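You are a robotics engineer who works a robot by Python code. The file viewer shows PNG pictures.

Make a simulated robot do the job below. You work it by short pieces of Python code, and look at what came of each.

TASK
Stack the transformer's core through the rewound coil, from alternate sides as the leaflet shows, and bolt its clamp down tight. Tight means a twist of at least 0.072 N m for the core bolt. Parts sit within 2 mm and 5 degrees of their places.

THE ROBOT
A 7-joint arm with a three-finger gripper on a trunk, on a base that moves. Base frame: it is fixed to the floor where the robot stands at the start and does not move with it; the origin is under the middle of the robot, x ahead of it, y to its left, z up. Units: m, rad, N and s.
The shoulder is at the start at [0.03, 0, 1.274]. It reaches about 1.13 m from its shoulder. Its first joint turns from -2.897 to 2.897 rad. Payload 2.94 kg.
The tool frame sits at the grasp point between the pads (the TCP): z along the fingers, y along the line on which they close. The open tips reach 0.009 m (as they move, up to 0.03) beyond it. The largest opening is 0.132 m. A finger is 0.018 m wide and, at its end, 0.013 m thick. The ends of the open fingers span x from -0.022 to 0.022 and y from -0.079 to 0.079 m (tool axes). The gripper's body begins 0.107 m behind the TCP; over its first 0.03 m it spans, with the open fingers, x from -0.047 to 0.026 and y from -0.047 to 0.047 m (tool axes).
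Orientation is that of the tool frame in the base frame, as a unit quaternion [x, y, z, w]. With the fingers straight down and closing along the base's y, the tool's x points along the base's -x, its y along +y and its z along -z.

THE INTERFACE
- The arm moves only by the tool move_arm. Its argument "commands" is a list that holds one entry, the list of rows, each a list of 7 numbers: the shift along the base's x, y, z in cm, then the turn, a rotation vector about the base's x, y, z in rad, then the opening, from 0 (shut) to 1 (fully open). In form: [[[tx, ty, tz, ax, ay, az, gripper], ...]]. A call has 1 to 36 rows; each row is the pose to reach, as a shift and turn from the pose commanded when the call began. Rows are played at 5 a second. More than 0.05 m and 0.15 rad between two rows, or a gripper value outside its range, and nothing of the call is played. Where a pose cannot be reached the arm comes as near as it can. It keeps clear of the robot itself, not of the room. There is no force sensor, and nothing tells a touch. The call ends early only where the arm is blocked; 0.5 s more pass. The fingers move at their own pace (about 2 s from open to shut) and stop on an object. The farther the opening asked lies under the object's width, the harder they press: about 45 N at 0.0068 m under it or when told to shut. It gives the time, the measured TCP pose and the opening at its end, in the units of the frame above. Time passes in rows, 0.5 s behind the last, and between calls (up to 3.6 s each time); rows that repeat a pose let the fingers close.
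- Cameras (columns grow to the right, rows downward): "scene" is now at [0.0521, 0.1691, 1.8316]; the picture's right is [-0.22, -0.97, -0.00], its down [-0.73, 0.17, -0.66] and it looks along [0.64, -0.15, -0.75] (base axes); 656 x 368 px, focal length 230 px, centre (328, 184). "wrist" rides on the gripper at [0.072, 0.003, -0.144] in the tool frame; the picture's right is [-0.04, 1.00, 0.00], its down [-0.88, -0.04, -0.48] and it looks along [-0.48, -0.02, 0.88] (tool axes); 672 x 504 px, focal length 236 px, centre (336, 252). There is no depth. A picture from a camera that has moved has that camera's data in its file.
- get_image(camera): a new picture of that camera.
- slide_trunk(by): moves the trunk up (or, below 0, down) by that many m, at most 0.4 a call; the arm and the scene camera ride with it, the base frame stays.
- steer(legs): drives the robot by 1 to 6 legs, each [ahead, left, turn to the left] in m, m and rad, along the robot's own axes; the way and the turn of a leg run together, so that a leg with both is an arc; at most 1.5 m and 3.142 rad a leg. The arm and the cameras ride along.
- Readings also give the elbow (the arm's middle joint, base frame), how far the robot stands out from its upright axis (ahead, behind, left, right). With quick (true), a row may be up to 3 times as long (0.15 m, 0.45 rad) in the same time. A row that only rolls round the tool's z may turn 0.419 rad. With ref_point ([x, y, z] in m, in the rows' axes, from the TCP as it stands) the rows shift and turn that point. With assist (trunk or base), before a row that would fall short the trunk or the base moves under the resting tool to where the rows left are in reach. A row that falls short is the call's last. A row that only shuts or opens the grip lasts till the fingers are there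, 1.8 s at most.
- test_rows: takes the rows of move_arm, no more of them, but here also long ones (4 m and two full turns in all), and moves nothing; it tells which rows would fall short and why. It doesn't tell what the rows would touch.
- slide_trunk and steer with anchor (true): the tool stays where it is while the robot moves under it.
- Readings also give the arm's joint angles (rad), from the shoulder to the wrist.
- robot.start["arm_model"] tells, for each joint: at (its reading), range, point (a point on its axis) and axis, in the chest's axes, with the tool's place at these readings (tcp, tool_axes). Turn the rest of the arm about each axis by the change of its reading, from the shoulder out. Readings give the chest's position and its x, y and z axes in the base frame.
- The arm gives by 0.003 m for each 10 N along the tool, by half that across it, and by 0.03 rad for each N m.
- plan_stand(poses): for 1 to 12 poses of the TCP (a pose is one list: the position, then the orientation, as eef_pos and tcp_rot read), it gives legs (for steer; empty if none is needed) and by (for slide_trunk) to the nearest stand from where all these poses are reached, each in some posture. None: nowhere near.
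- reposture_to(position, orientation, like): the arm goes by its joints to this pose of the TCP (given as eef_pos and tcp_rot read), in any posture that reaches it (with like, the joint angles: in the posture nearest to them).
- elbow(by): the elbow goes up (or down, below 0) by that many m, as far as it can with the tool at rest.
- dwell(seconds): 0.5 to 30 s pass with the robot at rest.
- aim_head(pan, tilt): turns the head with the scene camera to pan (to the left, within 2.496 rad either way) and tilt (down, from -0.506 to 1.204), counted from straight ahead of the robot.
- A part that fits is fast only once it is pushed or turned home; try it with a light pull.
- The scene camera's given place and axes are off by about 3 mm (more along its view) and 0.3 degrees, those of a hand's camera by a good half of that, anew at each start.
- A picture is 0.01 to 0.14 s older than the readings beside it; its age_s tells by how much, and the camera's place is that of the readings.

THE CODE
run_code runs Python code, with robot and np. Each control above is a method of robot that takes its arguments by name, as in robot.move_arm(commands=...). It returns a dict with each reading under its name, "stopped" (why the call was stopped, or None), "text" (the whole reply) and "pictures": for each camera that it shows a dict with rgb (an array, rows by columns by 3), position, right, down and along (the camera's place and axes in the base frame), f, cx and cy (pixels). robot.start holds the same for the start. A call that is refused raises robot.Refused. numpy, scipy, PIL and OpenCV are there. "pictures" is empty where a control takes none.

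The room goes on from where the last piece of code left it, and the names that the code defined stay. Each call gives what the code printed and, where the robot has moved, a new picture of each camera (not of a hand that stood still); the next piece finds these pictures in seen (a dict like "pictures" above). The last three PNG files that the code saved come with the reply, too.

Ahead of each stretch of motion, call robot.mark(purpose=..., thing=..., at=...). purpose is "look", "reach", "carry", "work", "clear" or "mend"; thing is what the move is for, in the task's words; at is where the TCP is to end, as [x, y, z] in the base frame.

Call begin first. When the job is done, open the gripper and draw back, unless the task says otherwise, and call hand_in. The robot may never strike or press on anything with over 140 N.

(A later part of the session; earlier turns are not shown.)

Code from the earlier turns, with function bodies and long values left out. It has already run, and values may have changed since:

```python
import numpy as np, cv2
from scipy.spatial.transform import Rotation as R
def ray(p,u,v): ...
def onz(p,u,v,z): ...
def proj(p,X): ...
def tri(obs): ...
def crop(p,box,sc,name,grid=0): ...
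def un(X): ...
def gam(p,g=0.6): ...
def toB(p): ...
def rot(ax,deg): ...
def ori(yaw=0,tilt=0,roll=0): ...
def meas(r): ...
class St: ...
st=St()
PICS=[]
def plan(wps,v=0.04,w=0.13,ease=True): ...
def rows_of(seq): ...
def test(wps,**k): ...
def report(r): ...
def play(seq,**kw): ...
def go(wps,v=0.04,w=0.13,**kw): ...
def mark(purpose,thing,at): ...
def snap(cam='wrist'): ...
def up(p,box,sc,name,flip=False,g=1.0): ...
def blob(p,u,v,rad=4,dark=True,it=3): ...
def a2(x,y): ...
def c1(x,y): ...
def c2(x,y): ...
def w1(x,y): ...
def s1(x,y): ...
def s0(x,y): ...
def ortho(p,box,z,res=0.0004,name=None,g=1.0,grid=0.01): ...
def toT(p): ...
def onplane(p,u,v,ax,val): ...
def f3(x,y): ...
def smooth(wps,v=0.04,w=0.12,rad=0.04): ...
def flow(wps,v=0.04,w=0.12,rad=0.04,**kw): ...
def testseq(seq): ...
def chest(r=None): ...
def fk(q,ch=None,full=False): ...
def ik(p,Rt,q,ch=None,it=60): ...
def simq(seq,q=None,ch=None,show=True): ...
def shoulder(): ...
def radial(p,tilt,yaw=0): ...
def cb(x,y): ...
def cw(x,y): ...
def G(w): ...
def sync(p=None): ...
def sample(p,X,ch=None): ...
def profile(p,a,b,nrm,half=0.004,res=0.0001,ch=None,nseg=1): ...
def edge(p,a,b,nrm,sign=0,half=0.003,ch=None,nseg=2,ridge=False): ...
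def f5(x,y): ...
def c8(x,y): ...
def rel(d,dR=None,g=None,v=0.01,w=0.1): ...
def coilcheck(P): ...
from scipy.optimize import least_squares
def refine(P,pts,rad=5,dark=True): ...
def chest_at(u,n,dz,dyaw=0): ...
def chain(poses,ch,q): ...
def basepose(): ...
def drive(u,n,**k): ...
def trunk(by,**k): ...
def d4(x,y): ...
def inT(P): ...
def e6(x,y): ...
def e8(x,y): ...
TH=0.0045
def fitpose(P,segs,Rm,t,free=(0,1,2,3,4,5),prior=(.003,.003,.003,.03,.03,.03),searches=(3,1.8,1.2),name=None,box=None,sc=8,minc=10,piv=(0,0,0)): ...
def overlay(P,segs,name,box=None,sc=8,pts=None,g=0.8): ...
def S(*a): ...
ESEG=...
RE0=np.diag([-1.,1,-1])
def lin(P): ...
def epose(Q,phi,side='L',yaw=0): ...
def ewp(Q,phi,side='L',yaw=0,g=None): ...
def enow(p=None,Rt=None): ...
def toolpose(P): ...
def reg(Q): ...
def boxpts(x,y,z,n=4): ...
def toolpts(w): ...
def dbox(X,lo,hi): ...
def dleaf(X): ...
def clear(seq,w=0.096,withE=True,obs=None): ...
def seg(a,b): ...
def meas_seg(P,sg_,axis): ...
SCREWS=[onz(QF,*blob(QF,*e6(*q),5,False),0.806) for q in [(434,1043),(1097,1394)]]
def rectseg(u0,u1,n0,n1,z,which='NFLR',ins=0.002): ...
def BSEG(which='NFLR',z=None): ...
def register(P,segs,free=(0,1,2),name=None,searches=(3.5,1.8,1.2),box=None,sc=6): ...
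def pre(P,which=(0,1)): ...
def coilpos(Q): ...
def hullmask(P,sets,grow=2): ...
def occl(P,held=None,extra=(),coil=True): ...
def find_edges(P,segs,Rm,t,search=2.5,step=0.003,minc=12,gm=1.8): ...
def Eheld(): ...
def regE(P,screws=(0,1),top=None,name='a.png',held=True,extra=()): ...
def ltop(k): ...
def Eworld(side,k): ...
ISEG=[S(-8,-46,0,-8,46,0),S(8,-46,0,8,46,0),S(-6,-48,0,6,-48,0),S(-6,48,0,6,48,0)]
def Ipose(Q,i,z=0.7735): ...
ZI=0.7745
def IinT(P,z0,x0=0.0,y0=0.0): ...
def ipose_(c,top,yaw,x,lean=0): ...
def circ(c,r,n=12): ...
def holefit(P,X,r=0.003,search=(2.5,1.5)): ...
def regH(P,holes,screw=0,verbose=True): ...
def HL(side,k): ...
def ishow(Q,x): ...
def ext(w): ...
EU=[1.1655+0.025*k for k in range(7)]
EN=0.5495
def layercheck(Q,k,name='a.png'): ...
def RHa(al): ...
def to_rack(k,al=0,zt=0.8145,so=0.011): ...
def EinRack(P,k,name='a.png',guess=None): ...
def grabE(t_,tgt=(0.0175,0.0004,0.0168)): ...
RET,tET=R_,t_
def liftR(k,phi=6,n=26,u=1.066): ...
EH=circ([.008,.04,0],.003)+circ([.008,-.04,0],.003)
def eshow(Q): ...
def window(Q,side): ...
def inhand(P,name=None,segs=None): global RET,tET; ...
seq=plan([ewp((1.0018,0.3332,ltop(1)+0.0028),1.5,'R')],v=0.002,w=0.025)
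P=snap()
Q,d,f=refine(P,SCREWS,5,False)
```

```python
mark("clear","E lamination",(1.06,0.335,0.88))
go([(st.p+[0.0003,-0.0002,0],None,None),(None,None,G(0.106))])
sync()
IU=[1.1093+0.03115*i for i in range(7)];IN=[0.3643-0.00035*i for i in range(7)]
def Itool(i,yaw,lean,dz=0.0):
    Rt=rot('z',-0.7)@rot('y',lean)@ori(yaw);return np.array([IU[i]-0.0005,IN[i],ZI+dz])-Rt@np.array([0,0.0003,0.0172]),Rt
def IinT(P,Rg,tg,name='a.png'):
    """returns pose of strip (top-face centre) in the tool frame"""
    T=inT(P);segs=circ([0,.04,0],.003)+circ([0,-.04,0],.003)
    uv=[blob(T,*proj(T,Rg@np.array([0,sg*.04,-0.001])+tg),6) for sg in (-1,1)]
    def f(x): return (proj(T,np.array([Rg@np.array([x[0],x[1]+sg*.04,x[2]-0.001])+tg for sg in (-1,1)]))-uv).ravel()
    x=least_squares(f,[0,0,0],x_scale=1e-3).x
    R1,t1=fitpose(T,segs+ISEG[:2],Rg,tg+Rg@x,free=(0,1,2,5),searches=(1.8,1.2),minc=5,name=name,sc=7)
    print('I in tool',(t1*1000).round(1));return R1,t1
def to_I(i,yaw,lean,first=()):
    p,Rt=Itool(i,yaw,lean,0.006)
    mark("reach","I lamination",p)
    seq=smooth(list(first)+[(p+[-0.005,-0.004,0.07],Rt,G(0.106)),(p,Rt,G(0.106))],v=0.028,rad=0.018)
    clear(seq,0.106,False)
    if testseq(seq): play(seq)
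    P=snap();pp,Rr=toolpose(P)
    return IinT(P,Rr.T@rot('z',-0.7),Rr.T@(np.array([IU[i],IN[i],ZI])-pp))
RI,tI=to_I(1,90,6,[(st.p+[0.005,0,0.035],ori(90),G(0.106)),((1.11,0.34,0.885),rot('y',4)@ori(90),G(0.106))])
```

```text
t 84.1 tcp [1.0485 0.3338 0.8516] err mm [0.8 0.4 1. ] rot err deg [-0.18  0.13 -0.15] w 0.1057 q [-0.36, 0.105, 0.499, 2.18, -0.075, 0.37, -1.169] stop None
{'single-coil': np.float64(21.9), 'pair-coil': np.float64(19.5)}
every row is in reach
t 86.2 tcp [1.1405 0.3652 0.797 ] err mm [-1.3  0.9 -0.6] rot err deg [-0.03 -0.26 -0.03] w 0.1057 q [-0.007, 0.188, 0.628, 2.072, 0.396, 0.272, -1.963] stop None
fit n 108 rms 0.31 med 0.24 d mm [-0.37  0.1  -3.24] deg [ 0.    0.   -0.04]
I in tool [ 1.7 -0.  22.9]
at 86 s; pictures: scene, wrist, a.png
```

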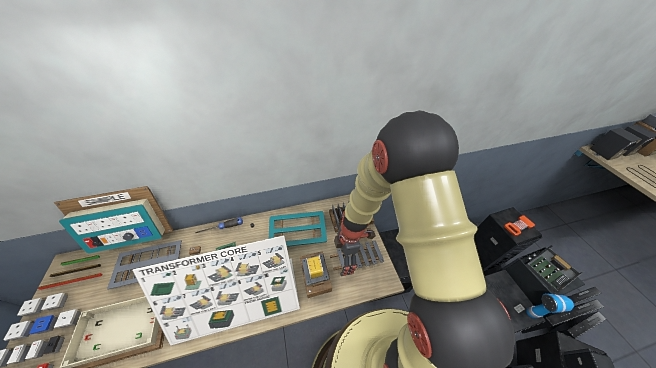

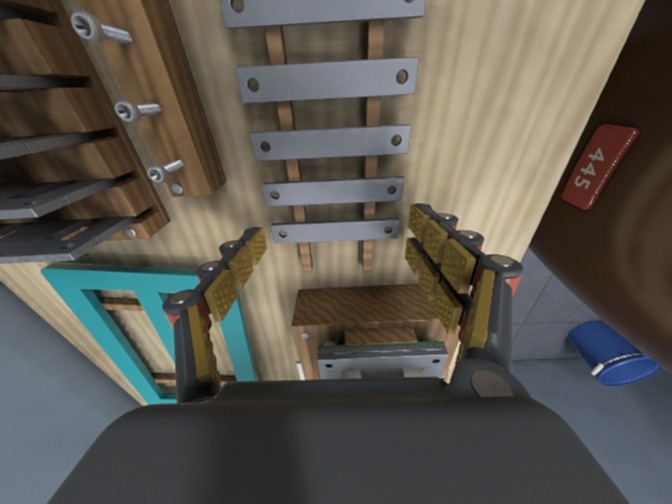

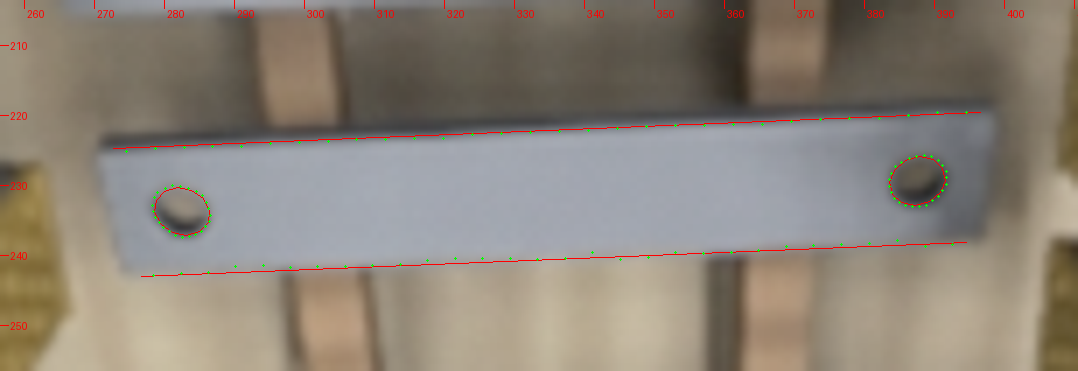

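```python
crop(PICS[-1],(60,5,200,205),7,'c.png',10)
def grabI(RI,tI,tgt=(0.0003,0.0003,0.017)):
    d=st.R@(tI-np.array(tgt))
    go([(st.p+d,None,None),(None,None,G(0.0925))],v=0.006)
    P=snap();return IinT(P,RI,np.array(tgt),'b.png')
RI,tI=grabI(RI,tI)
def iwp(c,z,g=None):
    Rt=RI.T   # strip's axes = bench axes
    return (np.array([c[0],c[1],z])-Rt@tI,Rt,st.g if g is None else g)
def ishow(Q):
    p,Rt=toolpose(Q);c=p+Rt@tI;rv=np.degrees(R.from_matrix(Rt@RI).as_rotvec());print('I centre',c,'rot',rv.round(2));return c
if abs(tI[2]-0.017)<0.002 and st.r['width']>0.094:
    sync();mark("carry","I lamination",iwp((0.994,0.3332),ltop(2))[0])
    seq=smooth([(st.p+[0,0,0.04],st.R,st.g),iwp((1.10,0.338),0.90),iwp((0.997,0.3332),0.902),iwp((0.9925,0.3332),0.887)],v=0.03,rad=0.012)
    clear(seq,withE=False)
    if testseq(seq): play(seq);P=snap();crop(P,(226,120,456,330),6,'a.png',10)
```

```text
t 87.7 tcp [1.1419 0.3648 0.7913] err mm [-0.6  0.2 -0.3] rot err deg [ 0.07 -0.24 -0.15] w 0.0959 q [-0.005, 0.197, 0.639, 2.061, 0.401, 0.264, -1.974] stop None
fit n 108 rms 0.29 med 0.18 d mm [-0.19  0.1  -2.3 ] deg [ 0.    0.   -0.17]
I in tool [-0.4  0.6 18.2]
{'single-coil': np.float64(17.1), 'pair-coil': np.float64(16.3), 'palm-leaf': np.float64(12.8)}
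every row is in reach
t 90.1 tcp [0.995  0.3334 0.9063] err mm [ 0.2 -0.5  1.2] rot err deg [ 0.22  0.04 -0.04] w 0.0959 q [-0.403, 0.01, 0.454, 2.183, 0.222, 0.463, -1.398] stop None
at 90 s; pictures: scene, wrist, c.png, b.png, a.png
```

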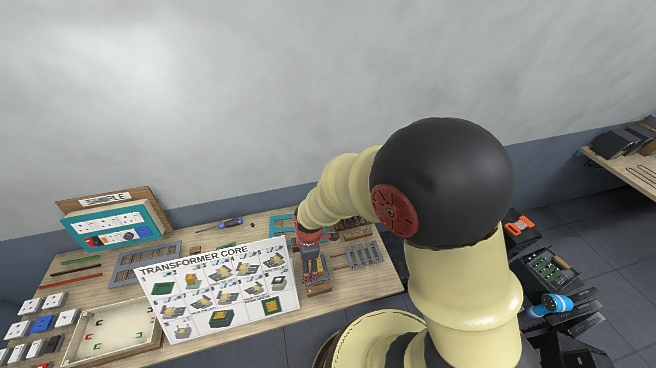

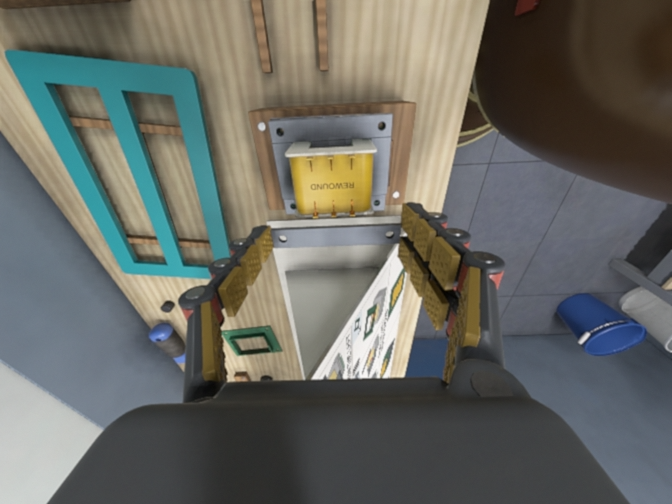

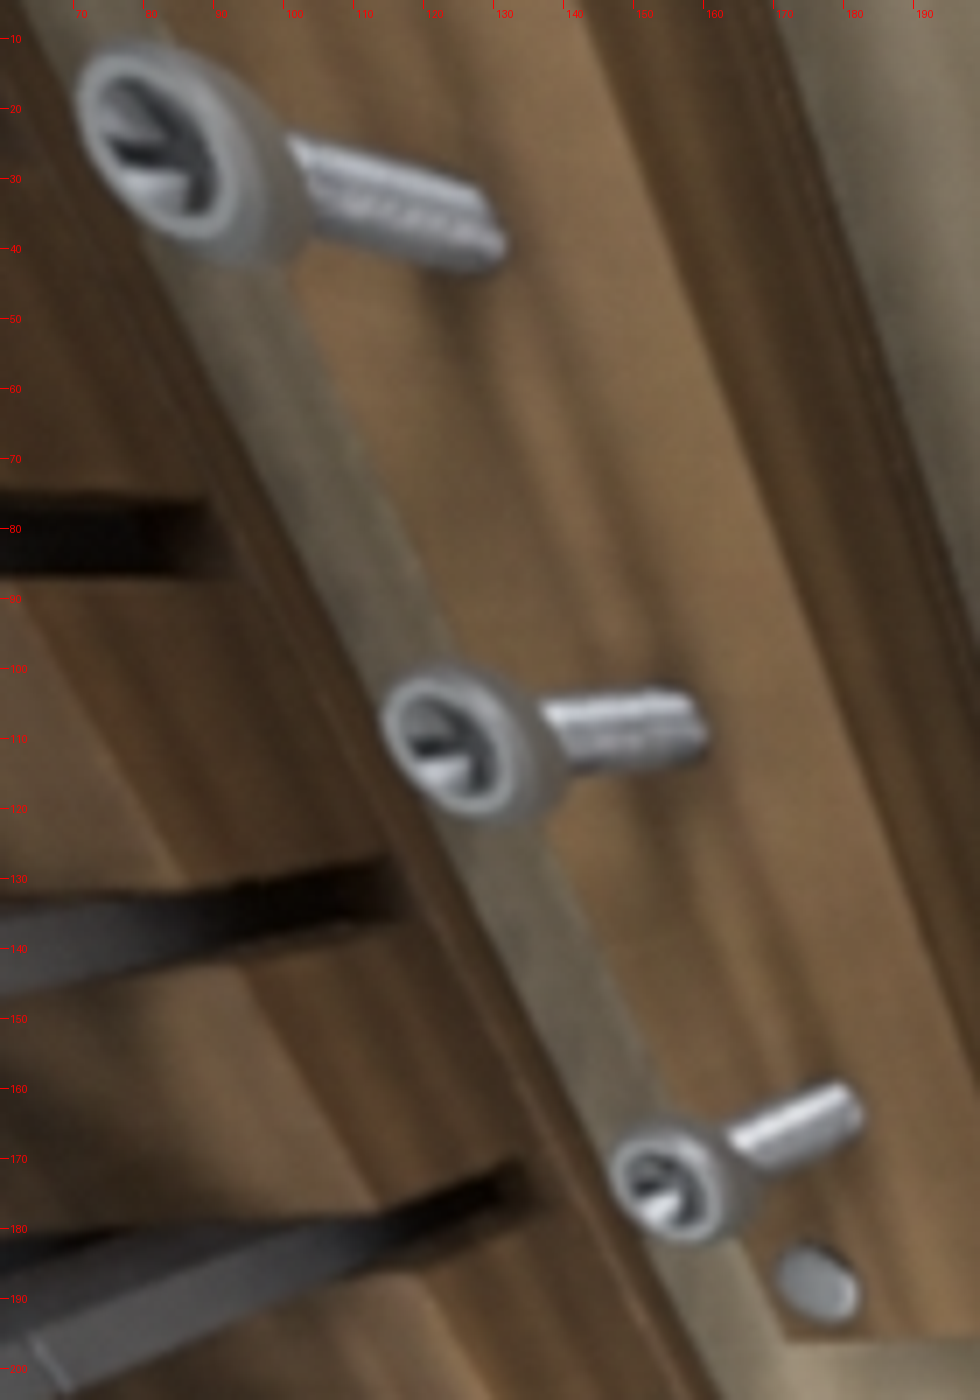

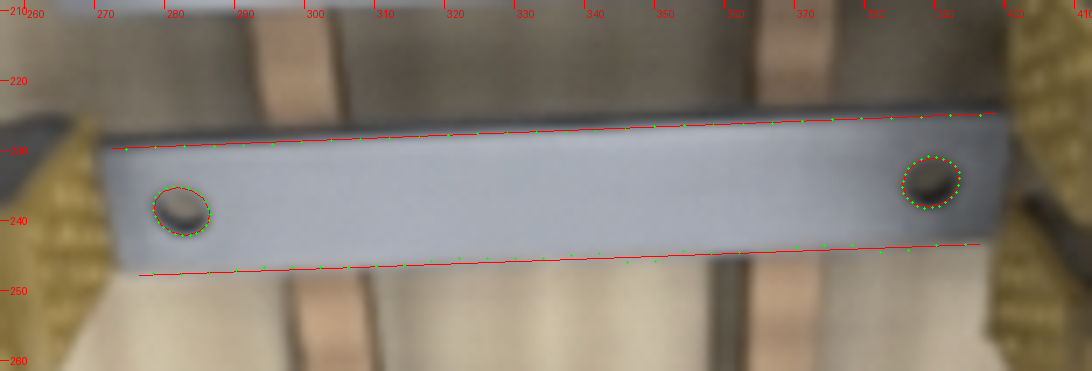

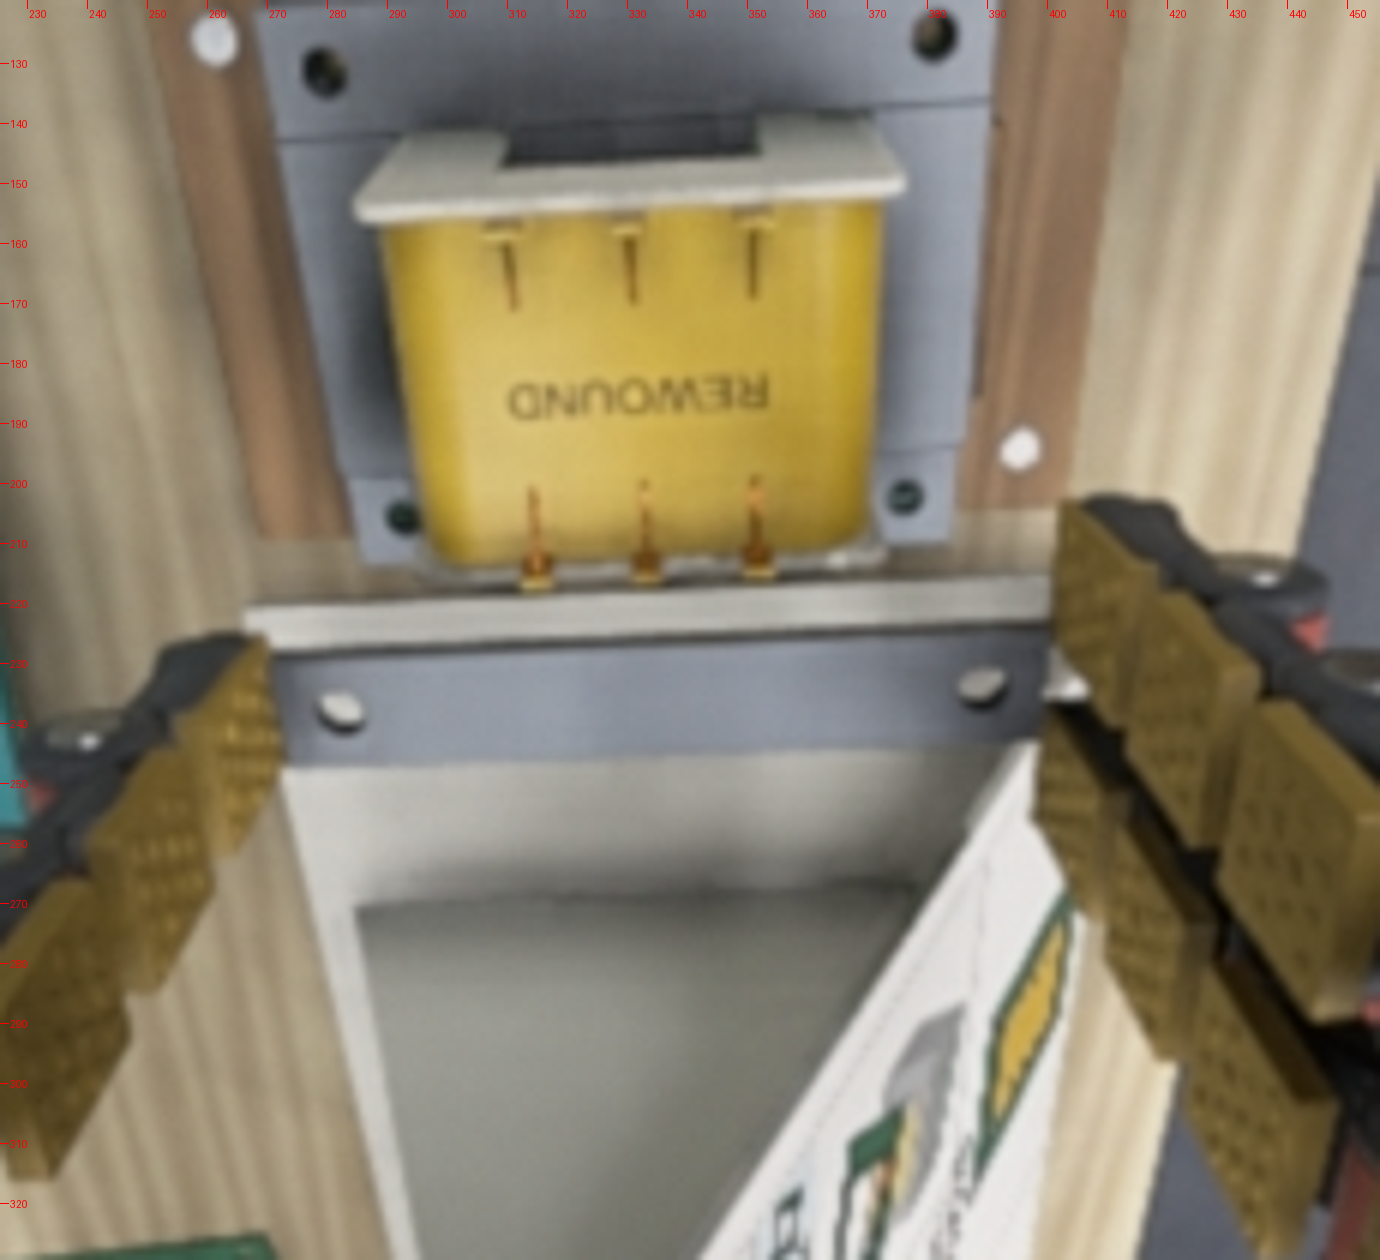

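```python
Q,d,f=refine(P,SCREWS,6,False);print(d,f);ishow(Q)
for X in HL('R',2)+HL('L',1):
    h=holefit(Q,X);print(((h[0]-X)[:2]*1000).round(1),'r %.2f'%(h[1]*1000),h[2:])
coilpos(Q)
reg(Q)
seq=plan([iwp((0.9922,0.3332),0.868),iwp((0.9925,0.3332),ltop(2)+0.011)],v=0.012);clear(seq,withE=False);play(seq)
P=snap();Q=regH(P,HL('R',2),1);ishow(Q);crop(P,(226,120,456,300),6,'a.png',10)
```

```text
[ 0.3251 -0.7517 -2.7069] [-0.0087  0.0171  0.0074 -0.0146]
I centre [0.9923 0.3321 0.8867] rot [ 0.16  0.08 -0.  ]
[0.4 0.6] r 2.85 (24, np.float64(0.03447439943386017))
[-0.7  0.2] r 2.76 (24, np.float64(0.04956680814489564))
[-0.9  0. ] r 2.81 (24, np.float64(0.034506941754750255))
[-1.  -0.3] r 2.68 (24, np.float64(0.04522681716411761))
coil du [array([-3., -3., -3., -3.]), array([-0.3, -0.3, -0.4, -0.5])] dn [array([-0.3, -0.3, -0.3]), array([0.7, 0.8, 0.9])]
{'single-coil': np.float64(16.3), 'pair-leaf': np.float64(24.4), 'pair-coil': np.float64(16.1), 'palm-leaf': np.float64(12.7)}
t 91.6 tcp [0.9945 0.336  0.8619] err mm [-0.4  2.1  0.5] rot err deg [ 0.11  0.01 -0.03] w 0.0959 q [-0.403, 0.079, 0.522, 2.15, 0.278, 0.363, -1.461] stop None
reg d [ 1.2 -1.6 -1.5] holes off [array([0.4 , 0.12]), array([-0.6 ,  0.11])] r [np.float64(2.98), np.float64(2.92)] [(24, np.float64(0.01815975121104911)), (24, np.float64(0.01969852391643743))]
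I centre [0.9922 0.3338 0.8444] rot [0.15 0.04 0.06]
at 92 s; pictures: scene, wrist, a.png
```

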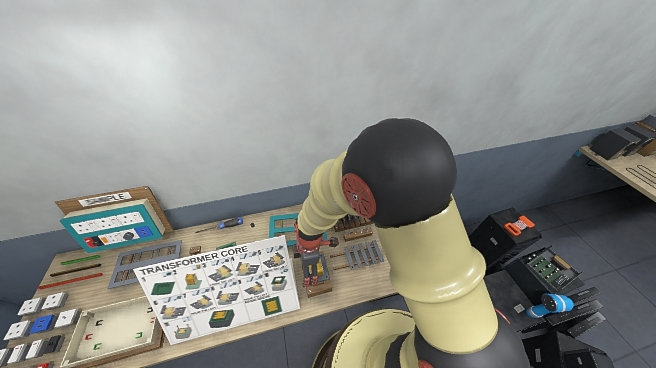

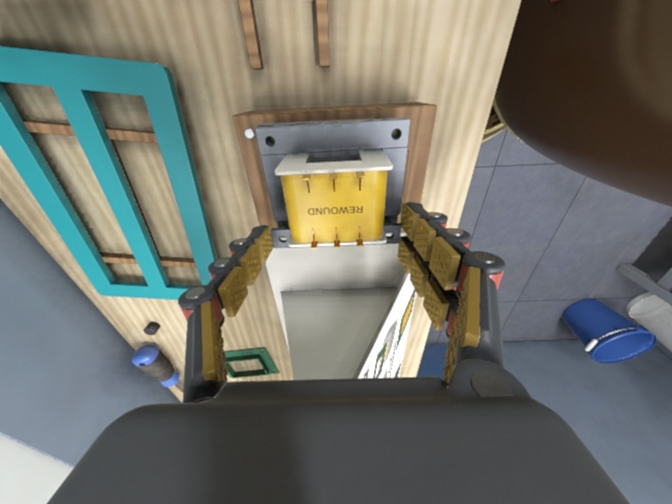

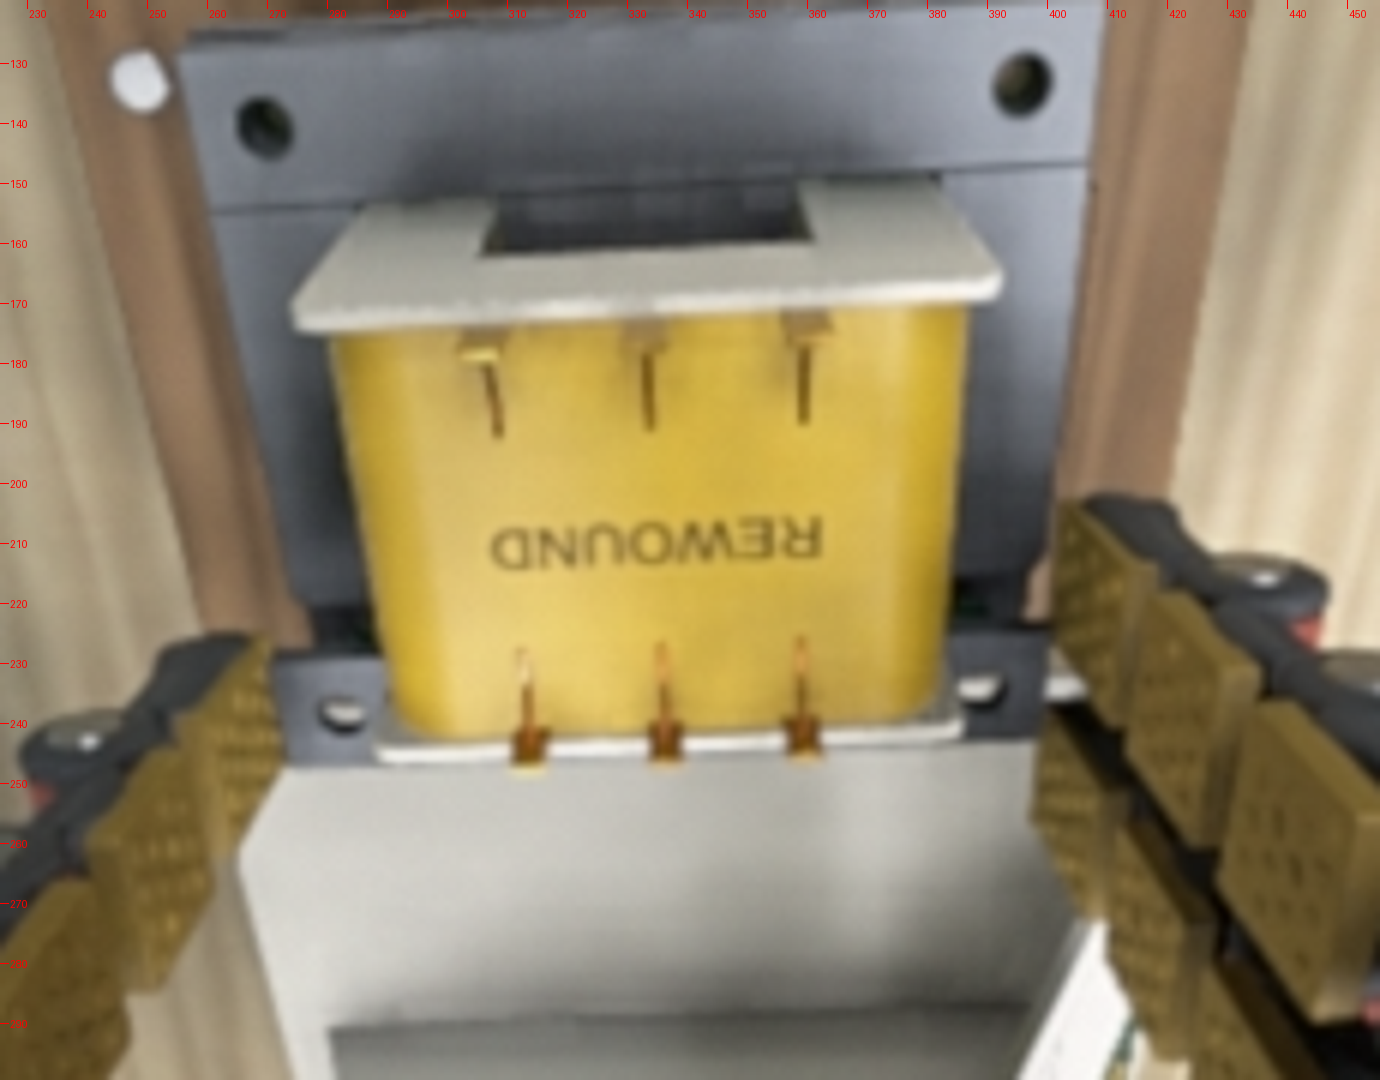

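```python
reg(Q)
seq=plan([iwp((0.9935,0.3328),ltop(2)+0.007),iwp((0.9937,0.3328),ltop(2)+0.0012)],v=0.003);play(seq)
P=snap();Q=regH(P,HL('R',2),1);ishow(Q);crop(P,(226,120,456,300),6,'a.png',10)
```

```text
t 92.5 tcp [0.9968 0.3346 0.8541] err mm [0.8 1.2 2.5] rot err deg [-0.36 -0.01 -0.01] w 0.0959 q [-0.398, 0.093, 0.534, 2.14, 0.291, 0.356, -1.478] stop None
reg d [ 0.4 -1.3 -1.1] holes off [array([0.25, 0.2 ]), array([-0.6 ,  0.21])] r [np.float64(2.96), np.float64(2.95)] [(24, np.float64(0.029785835569182476)), (24, np.float64(0.027588892902487023))]
I centre [0.9938 0.3328 0.8368] rot [-0.43 -0.01 -0.17]
at 93 s; pictures: scene, wrist, a.png
```

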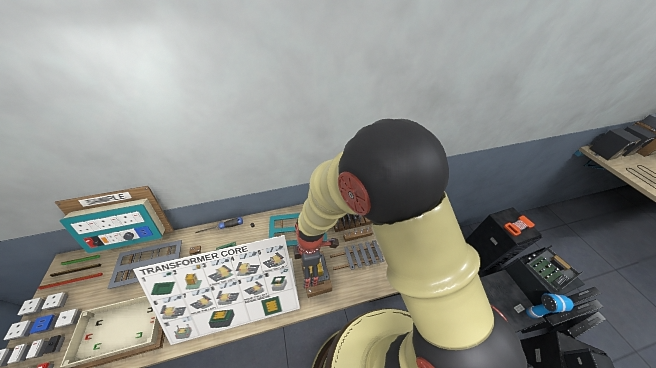

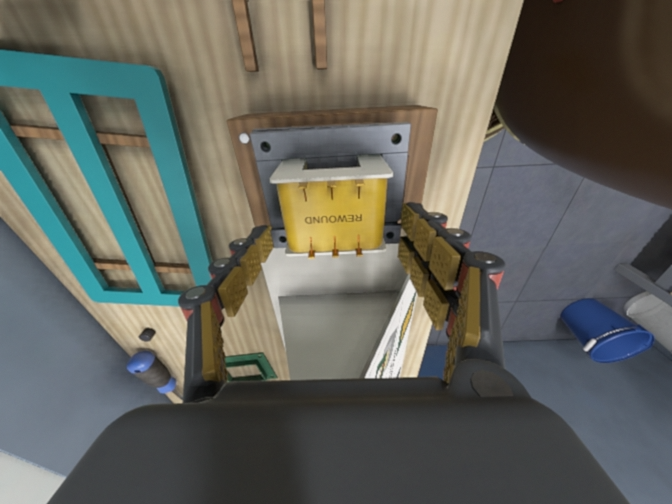

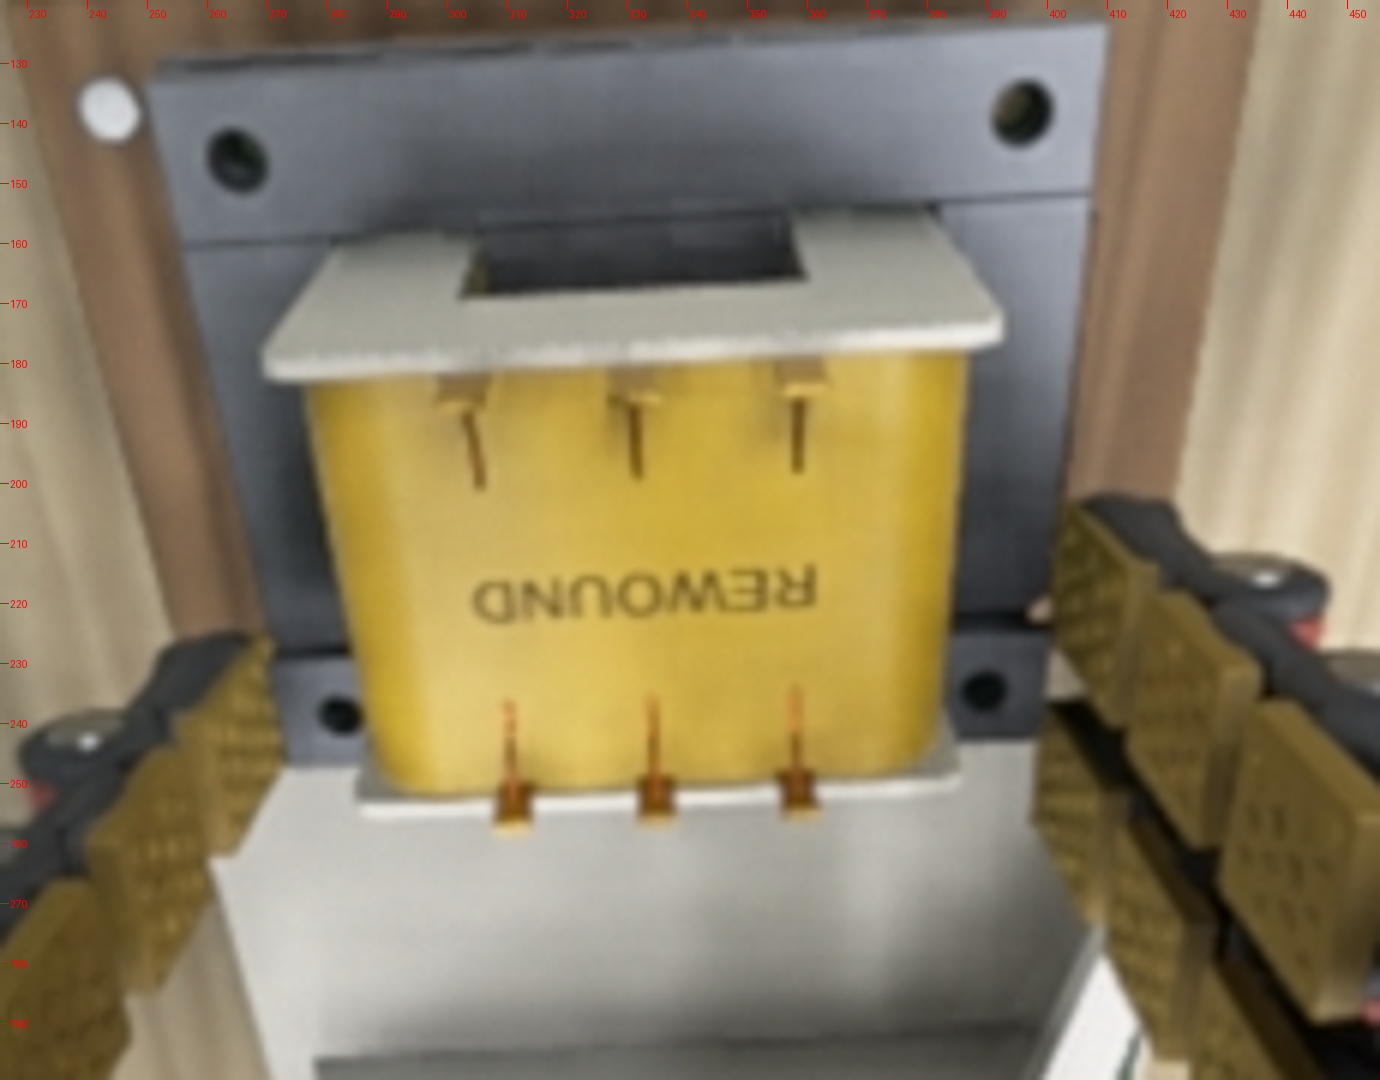

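```python
mark("clear","I lamination",(1.0,0.335,0.89))
go([(st.p+[-0.0007,0,0.0008],None,None),(None,None,G(0.106))])
sync()
mark("reach","E lamination",(EU[4]+0.019,EN,0.812))
flow([(st.p+[0.004,0,0.04],st.R,st.g),((1.03,0.336,0.915),rot('y',8)@ori(60),st.g),((1.085,0.36,0.935),rot('y',12)@ori(0),st.g)],v=0.03,w=0.14,rad=0.015)
P=snap();Q,d,f=refine(P,SCREWS,6,False);print(d,f)
layercheck(Q,2)
```

```text
t 93.6 tcp [0.9963 0.3337 0.8522] err mm [ 0.9  0.2 -0.2] rot err deg [-0.36 -0.01 -0.01] w 0.1057 q [-0.401, 0.098, 0.539, 2.138, 0.295, 0.349, -1.478] stop None
t 96.6 tcp [1.0846 0.3612 0.9339] err mm [-0.4  1.2 -1.1] rot err deg [ 0.39 -0.04 -0.36] w 0.1057 q [-0.082, 0.007, 0.374, 2.215, 0.398, 0.565, -0.283] stop None
[ 0.1723 -1.0487 -0.9992] [ 0.0455  0.022  -0.0546 -0.0264]
L [-1.1 -0.2] r 2.53 24 0.04
L [ 0.9 -1.4] r 3.04 11 0.05
R [1. 1.] r 2.72 24 0.01
R [-0.2  1.2] r 2.52 24 0.03
at 97 s; pictures: scene, wrist, a.png
```

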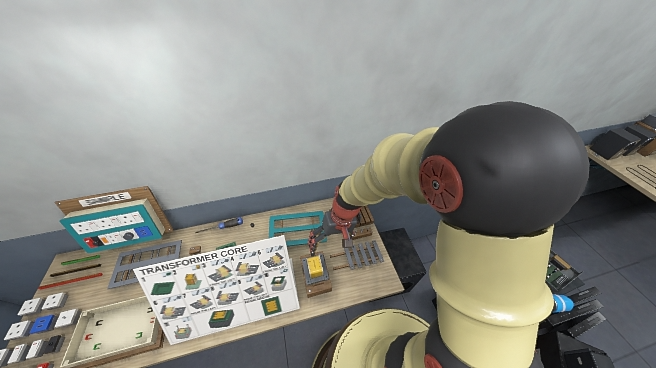

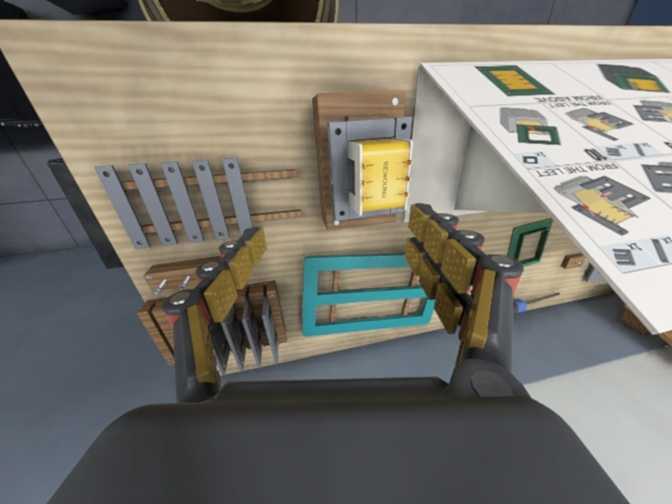

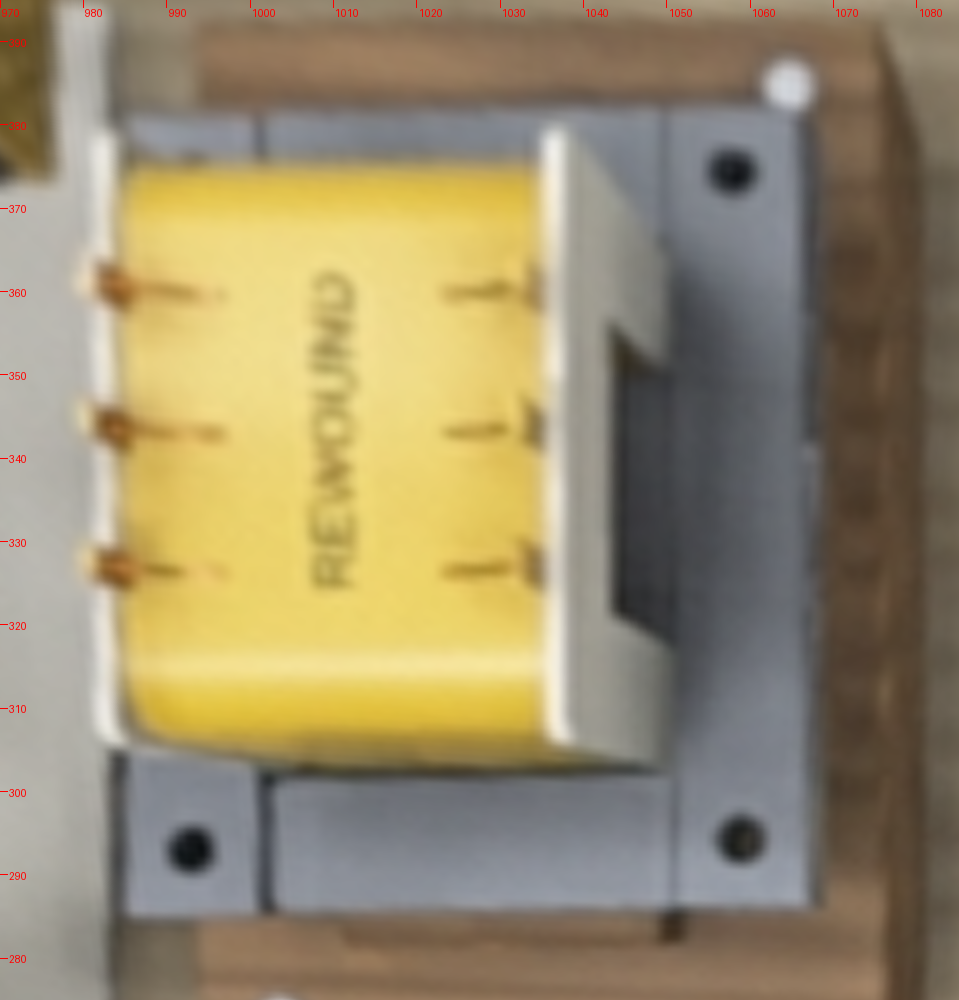

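```python
def to_rack(k,al=0,zt=0.8125,so=0.008,yaw0=None,n=None):
    sync()
    Rr=RHa(al);face=np.array([EU[k]+TH/2-0.001,EN,zt]);p=face-Rr[:,2]*(0.017+so)+[0,-0.0005,0]
    if yaw0 is None:
        seq=smooth([(p+[-0.04,-0.07,0.095],RHa(al+30),G(0.106)),(p+[0.004,-0.002,0.05],RHa(al+5),G(0.106)),(p,Rr,G(0.106))],v=0.035,w=0.13,rad=0.025)
    else:
        lean0,y0=yaw0;Rb=lambda t: rot('y',lean0*(1-t)+(90-al)*t)@ori(y0*(1-t)-90*t)
        d0=R.from_matrix(st.R@Rb(0).T).as_rotvec()
        n=n or int(np.ceil(np.hypot(np.radians(90-al-lean0),np.radians(y0+90))/0.135))
        ctrl=np.array([st.p,st.p+[0.08,0.06,0.01],p+[0.005,-0.005,0.11],p+[0,0,0.02]]);seq=[]
        for t in np.linspace(0,1,n+1)[1:]:
            b=np.array([(1-t)**3,3*t*(1-t)**2,3*t*t*(1-t),t**3]);seq.append((b@ctrl,R.from_rotvec(d0*(1-t)).as_matrix()@Rb(t),G(0.106)))
        seq.append((p,Rr,G(0.106)))
    obs={'Es':((1.163,.501,.76),(EU[k]+.0023,.598,.8295)),'rack':((1.15,.497,.76),(1.3315,.602,.785)),'bolts':((1.19,.449,.76),(1.29,.459,.808)),'bench':((0,.2,.72),(1.332,.69,.7605))}
    clear(seq,0.106,False,obs)
    if testseq(seq): play(seq);return snap()
P=to_rack(4,yaw0=(12,0))
R_,t_=EinRack(P,4)
```

```text
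{'single-Es': np.float64(6.7), 'single-rack': np.float64(15.5), 'single-bolts': np.float64(18.5), 'pair-Es': np.float64(6.0), 'pair-rack': np.float64(2.5)}
every row is in reach
t 100.8 tcp [1.2936 0.5481 0.8133] err mm [ 1.8 -0.9  0.8] rot err deg [0.44 0.21 0.14] w 0.1057 q [0.586, 1.285, 0.211, 1.108, 1.023, 1.873, 0.436] stop None
fit n 34 rms 0.16 med 0.10 d mm [ 0.   -0.47 -1.27] deg [0.   0.   0.04]
top ridge [0.4 0.4 0.4]
E in tool [16.9  2.5 26.9] world [1.2665 0.549  0.8293] by reading [1.2668 0.5504 0.8303]
at 101 s; pictures: scene, wrist, a.png
```

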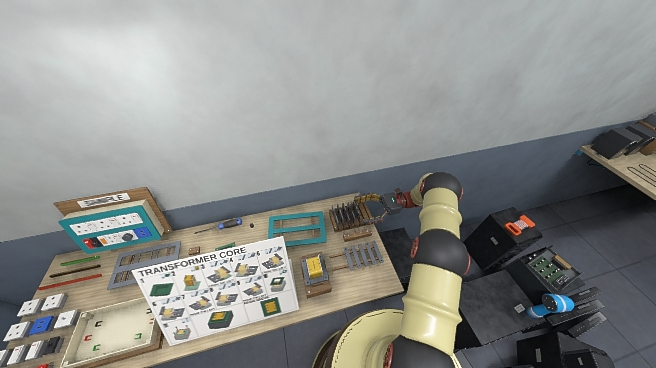

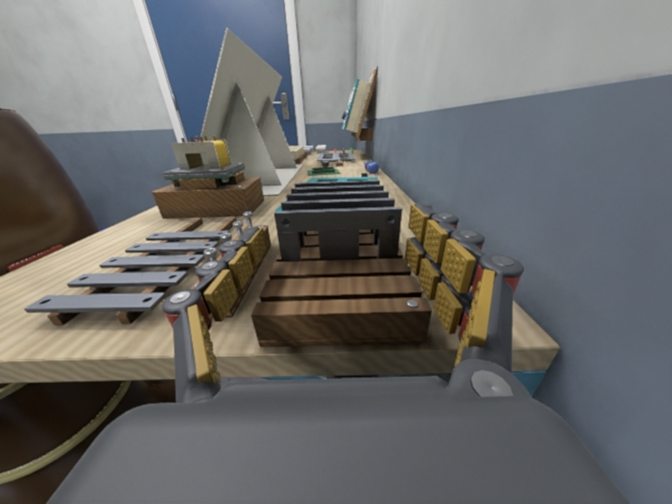

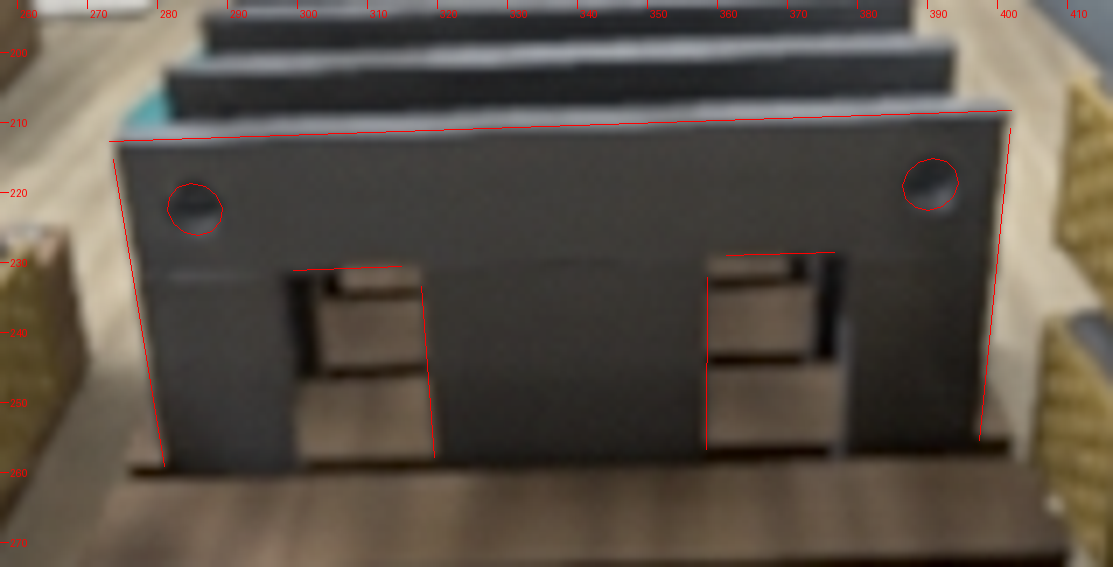

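```python
P=grabE(t_,(0.0178,0.0004,0.0175))
RET,tET=EinRack(P,4,guess=(0.0178,0.0004,0.0165),name='b.png')
def carryL():
    sync();p0=st.p.copy()
    mark("carry","E lamination",(1.004,0.333,0.855))
    seq=plan([(p0+[0,0,0.028],None,None,0.014)])
    keep=st.p,st.R;st.p=seq[-1][0]
    seq+=smooth([(p0+[0,-0.015,0.085],st.R,st.g),ewp((1.15,0.40,0.90),66),ewp((1.03,0.3335,0.905),54),ewp((0.9975,0.3335,0.897),52)],v=0.035,rad=0.025)
    st.p,st.R=keep
    clear(seq[4:],obs={'Es':((1.163,.501,.76),(p0[0]-0.04,.598,.8295))})
    if testseq(seq): play(seq);return snap()
if st.r['width']>0.094 and tET[2]<0.0195:
    P=carryL();inhand(P,'a.png');Q,d,f=refine(P,SCREWS,5,False);print(d,f);eshow(Q)
    layercheck(Q,2,'c.png')
```

```text
t 101.8 tcp [1.2824 0.552  0.8131] err mm [-0.   0.9  1.5] rot err deg [0.37 0.19 0.06] w 0.1028 q [0.572, 1.279, 0.216, 1.117, 1.033, 1.864, 0.433] stop None
t 103.3 tcp [1.282  0.5514 0.8119] err mm [-0.4  0.3  0.3] rot err deg [0.32 0.35 0.06] w 0.0963 q [0.571, 1.283, 0.216, 1.114, 1.035, 1.866, 0.436] stop None
fit n 31 rms 0.37 med 0.13 d mm [ 0.    0.32 -0.13] deg [ 0.    0.   -0.49]
top ridge [-0.1 -0.3 -0.6]
E in tool [18.1  0.7 16.6] world [1.2669 0.552  0.8297] by reading [1.2655 0.552  0.8301]
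{'E-leaf': np.float64(11.9)}
every row is in reach
t 106.9 tcp [0.9872 0.3311 0.9471] err mm [ 1.3 -1.9  1.1] rot err deg [-0.07  0.13 -0.03] w 0.0963 q [0.084, 0.143, 0.443, 2.272, 1.258, 0.977, 0.325] stop None
fit n 104 rms 0.53 med 0.39 d mm [ 0.02  0.   -0.66] deg [ 0.  -1.6  0. ]
in hand [18.1  0.4 17.3] [-45.9   0.5  15.1]
[-1.3884 -0.017  -1.3685] [-0.1032  0.1929  0.0928 -0.1735]
tip [0.9997 0.3302 0.8977] back [0.9624 0.3293 0.95  ] phi 50.48 yaw 0.34 roll 0.73
L [-1.  -0.5] r 2.37 24 0.06
L [-1.1 -0.8] r 2.32 24 0.08
R [0.3 0.7] r 2.82 24 0.03
R [-0.5  0.1] r 2.77 24 0.06
at 107 s; pictures: scene, wrist, b.png, a.png, c.png
```

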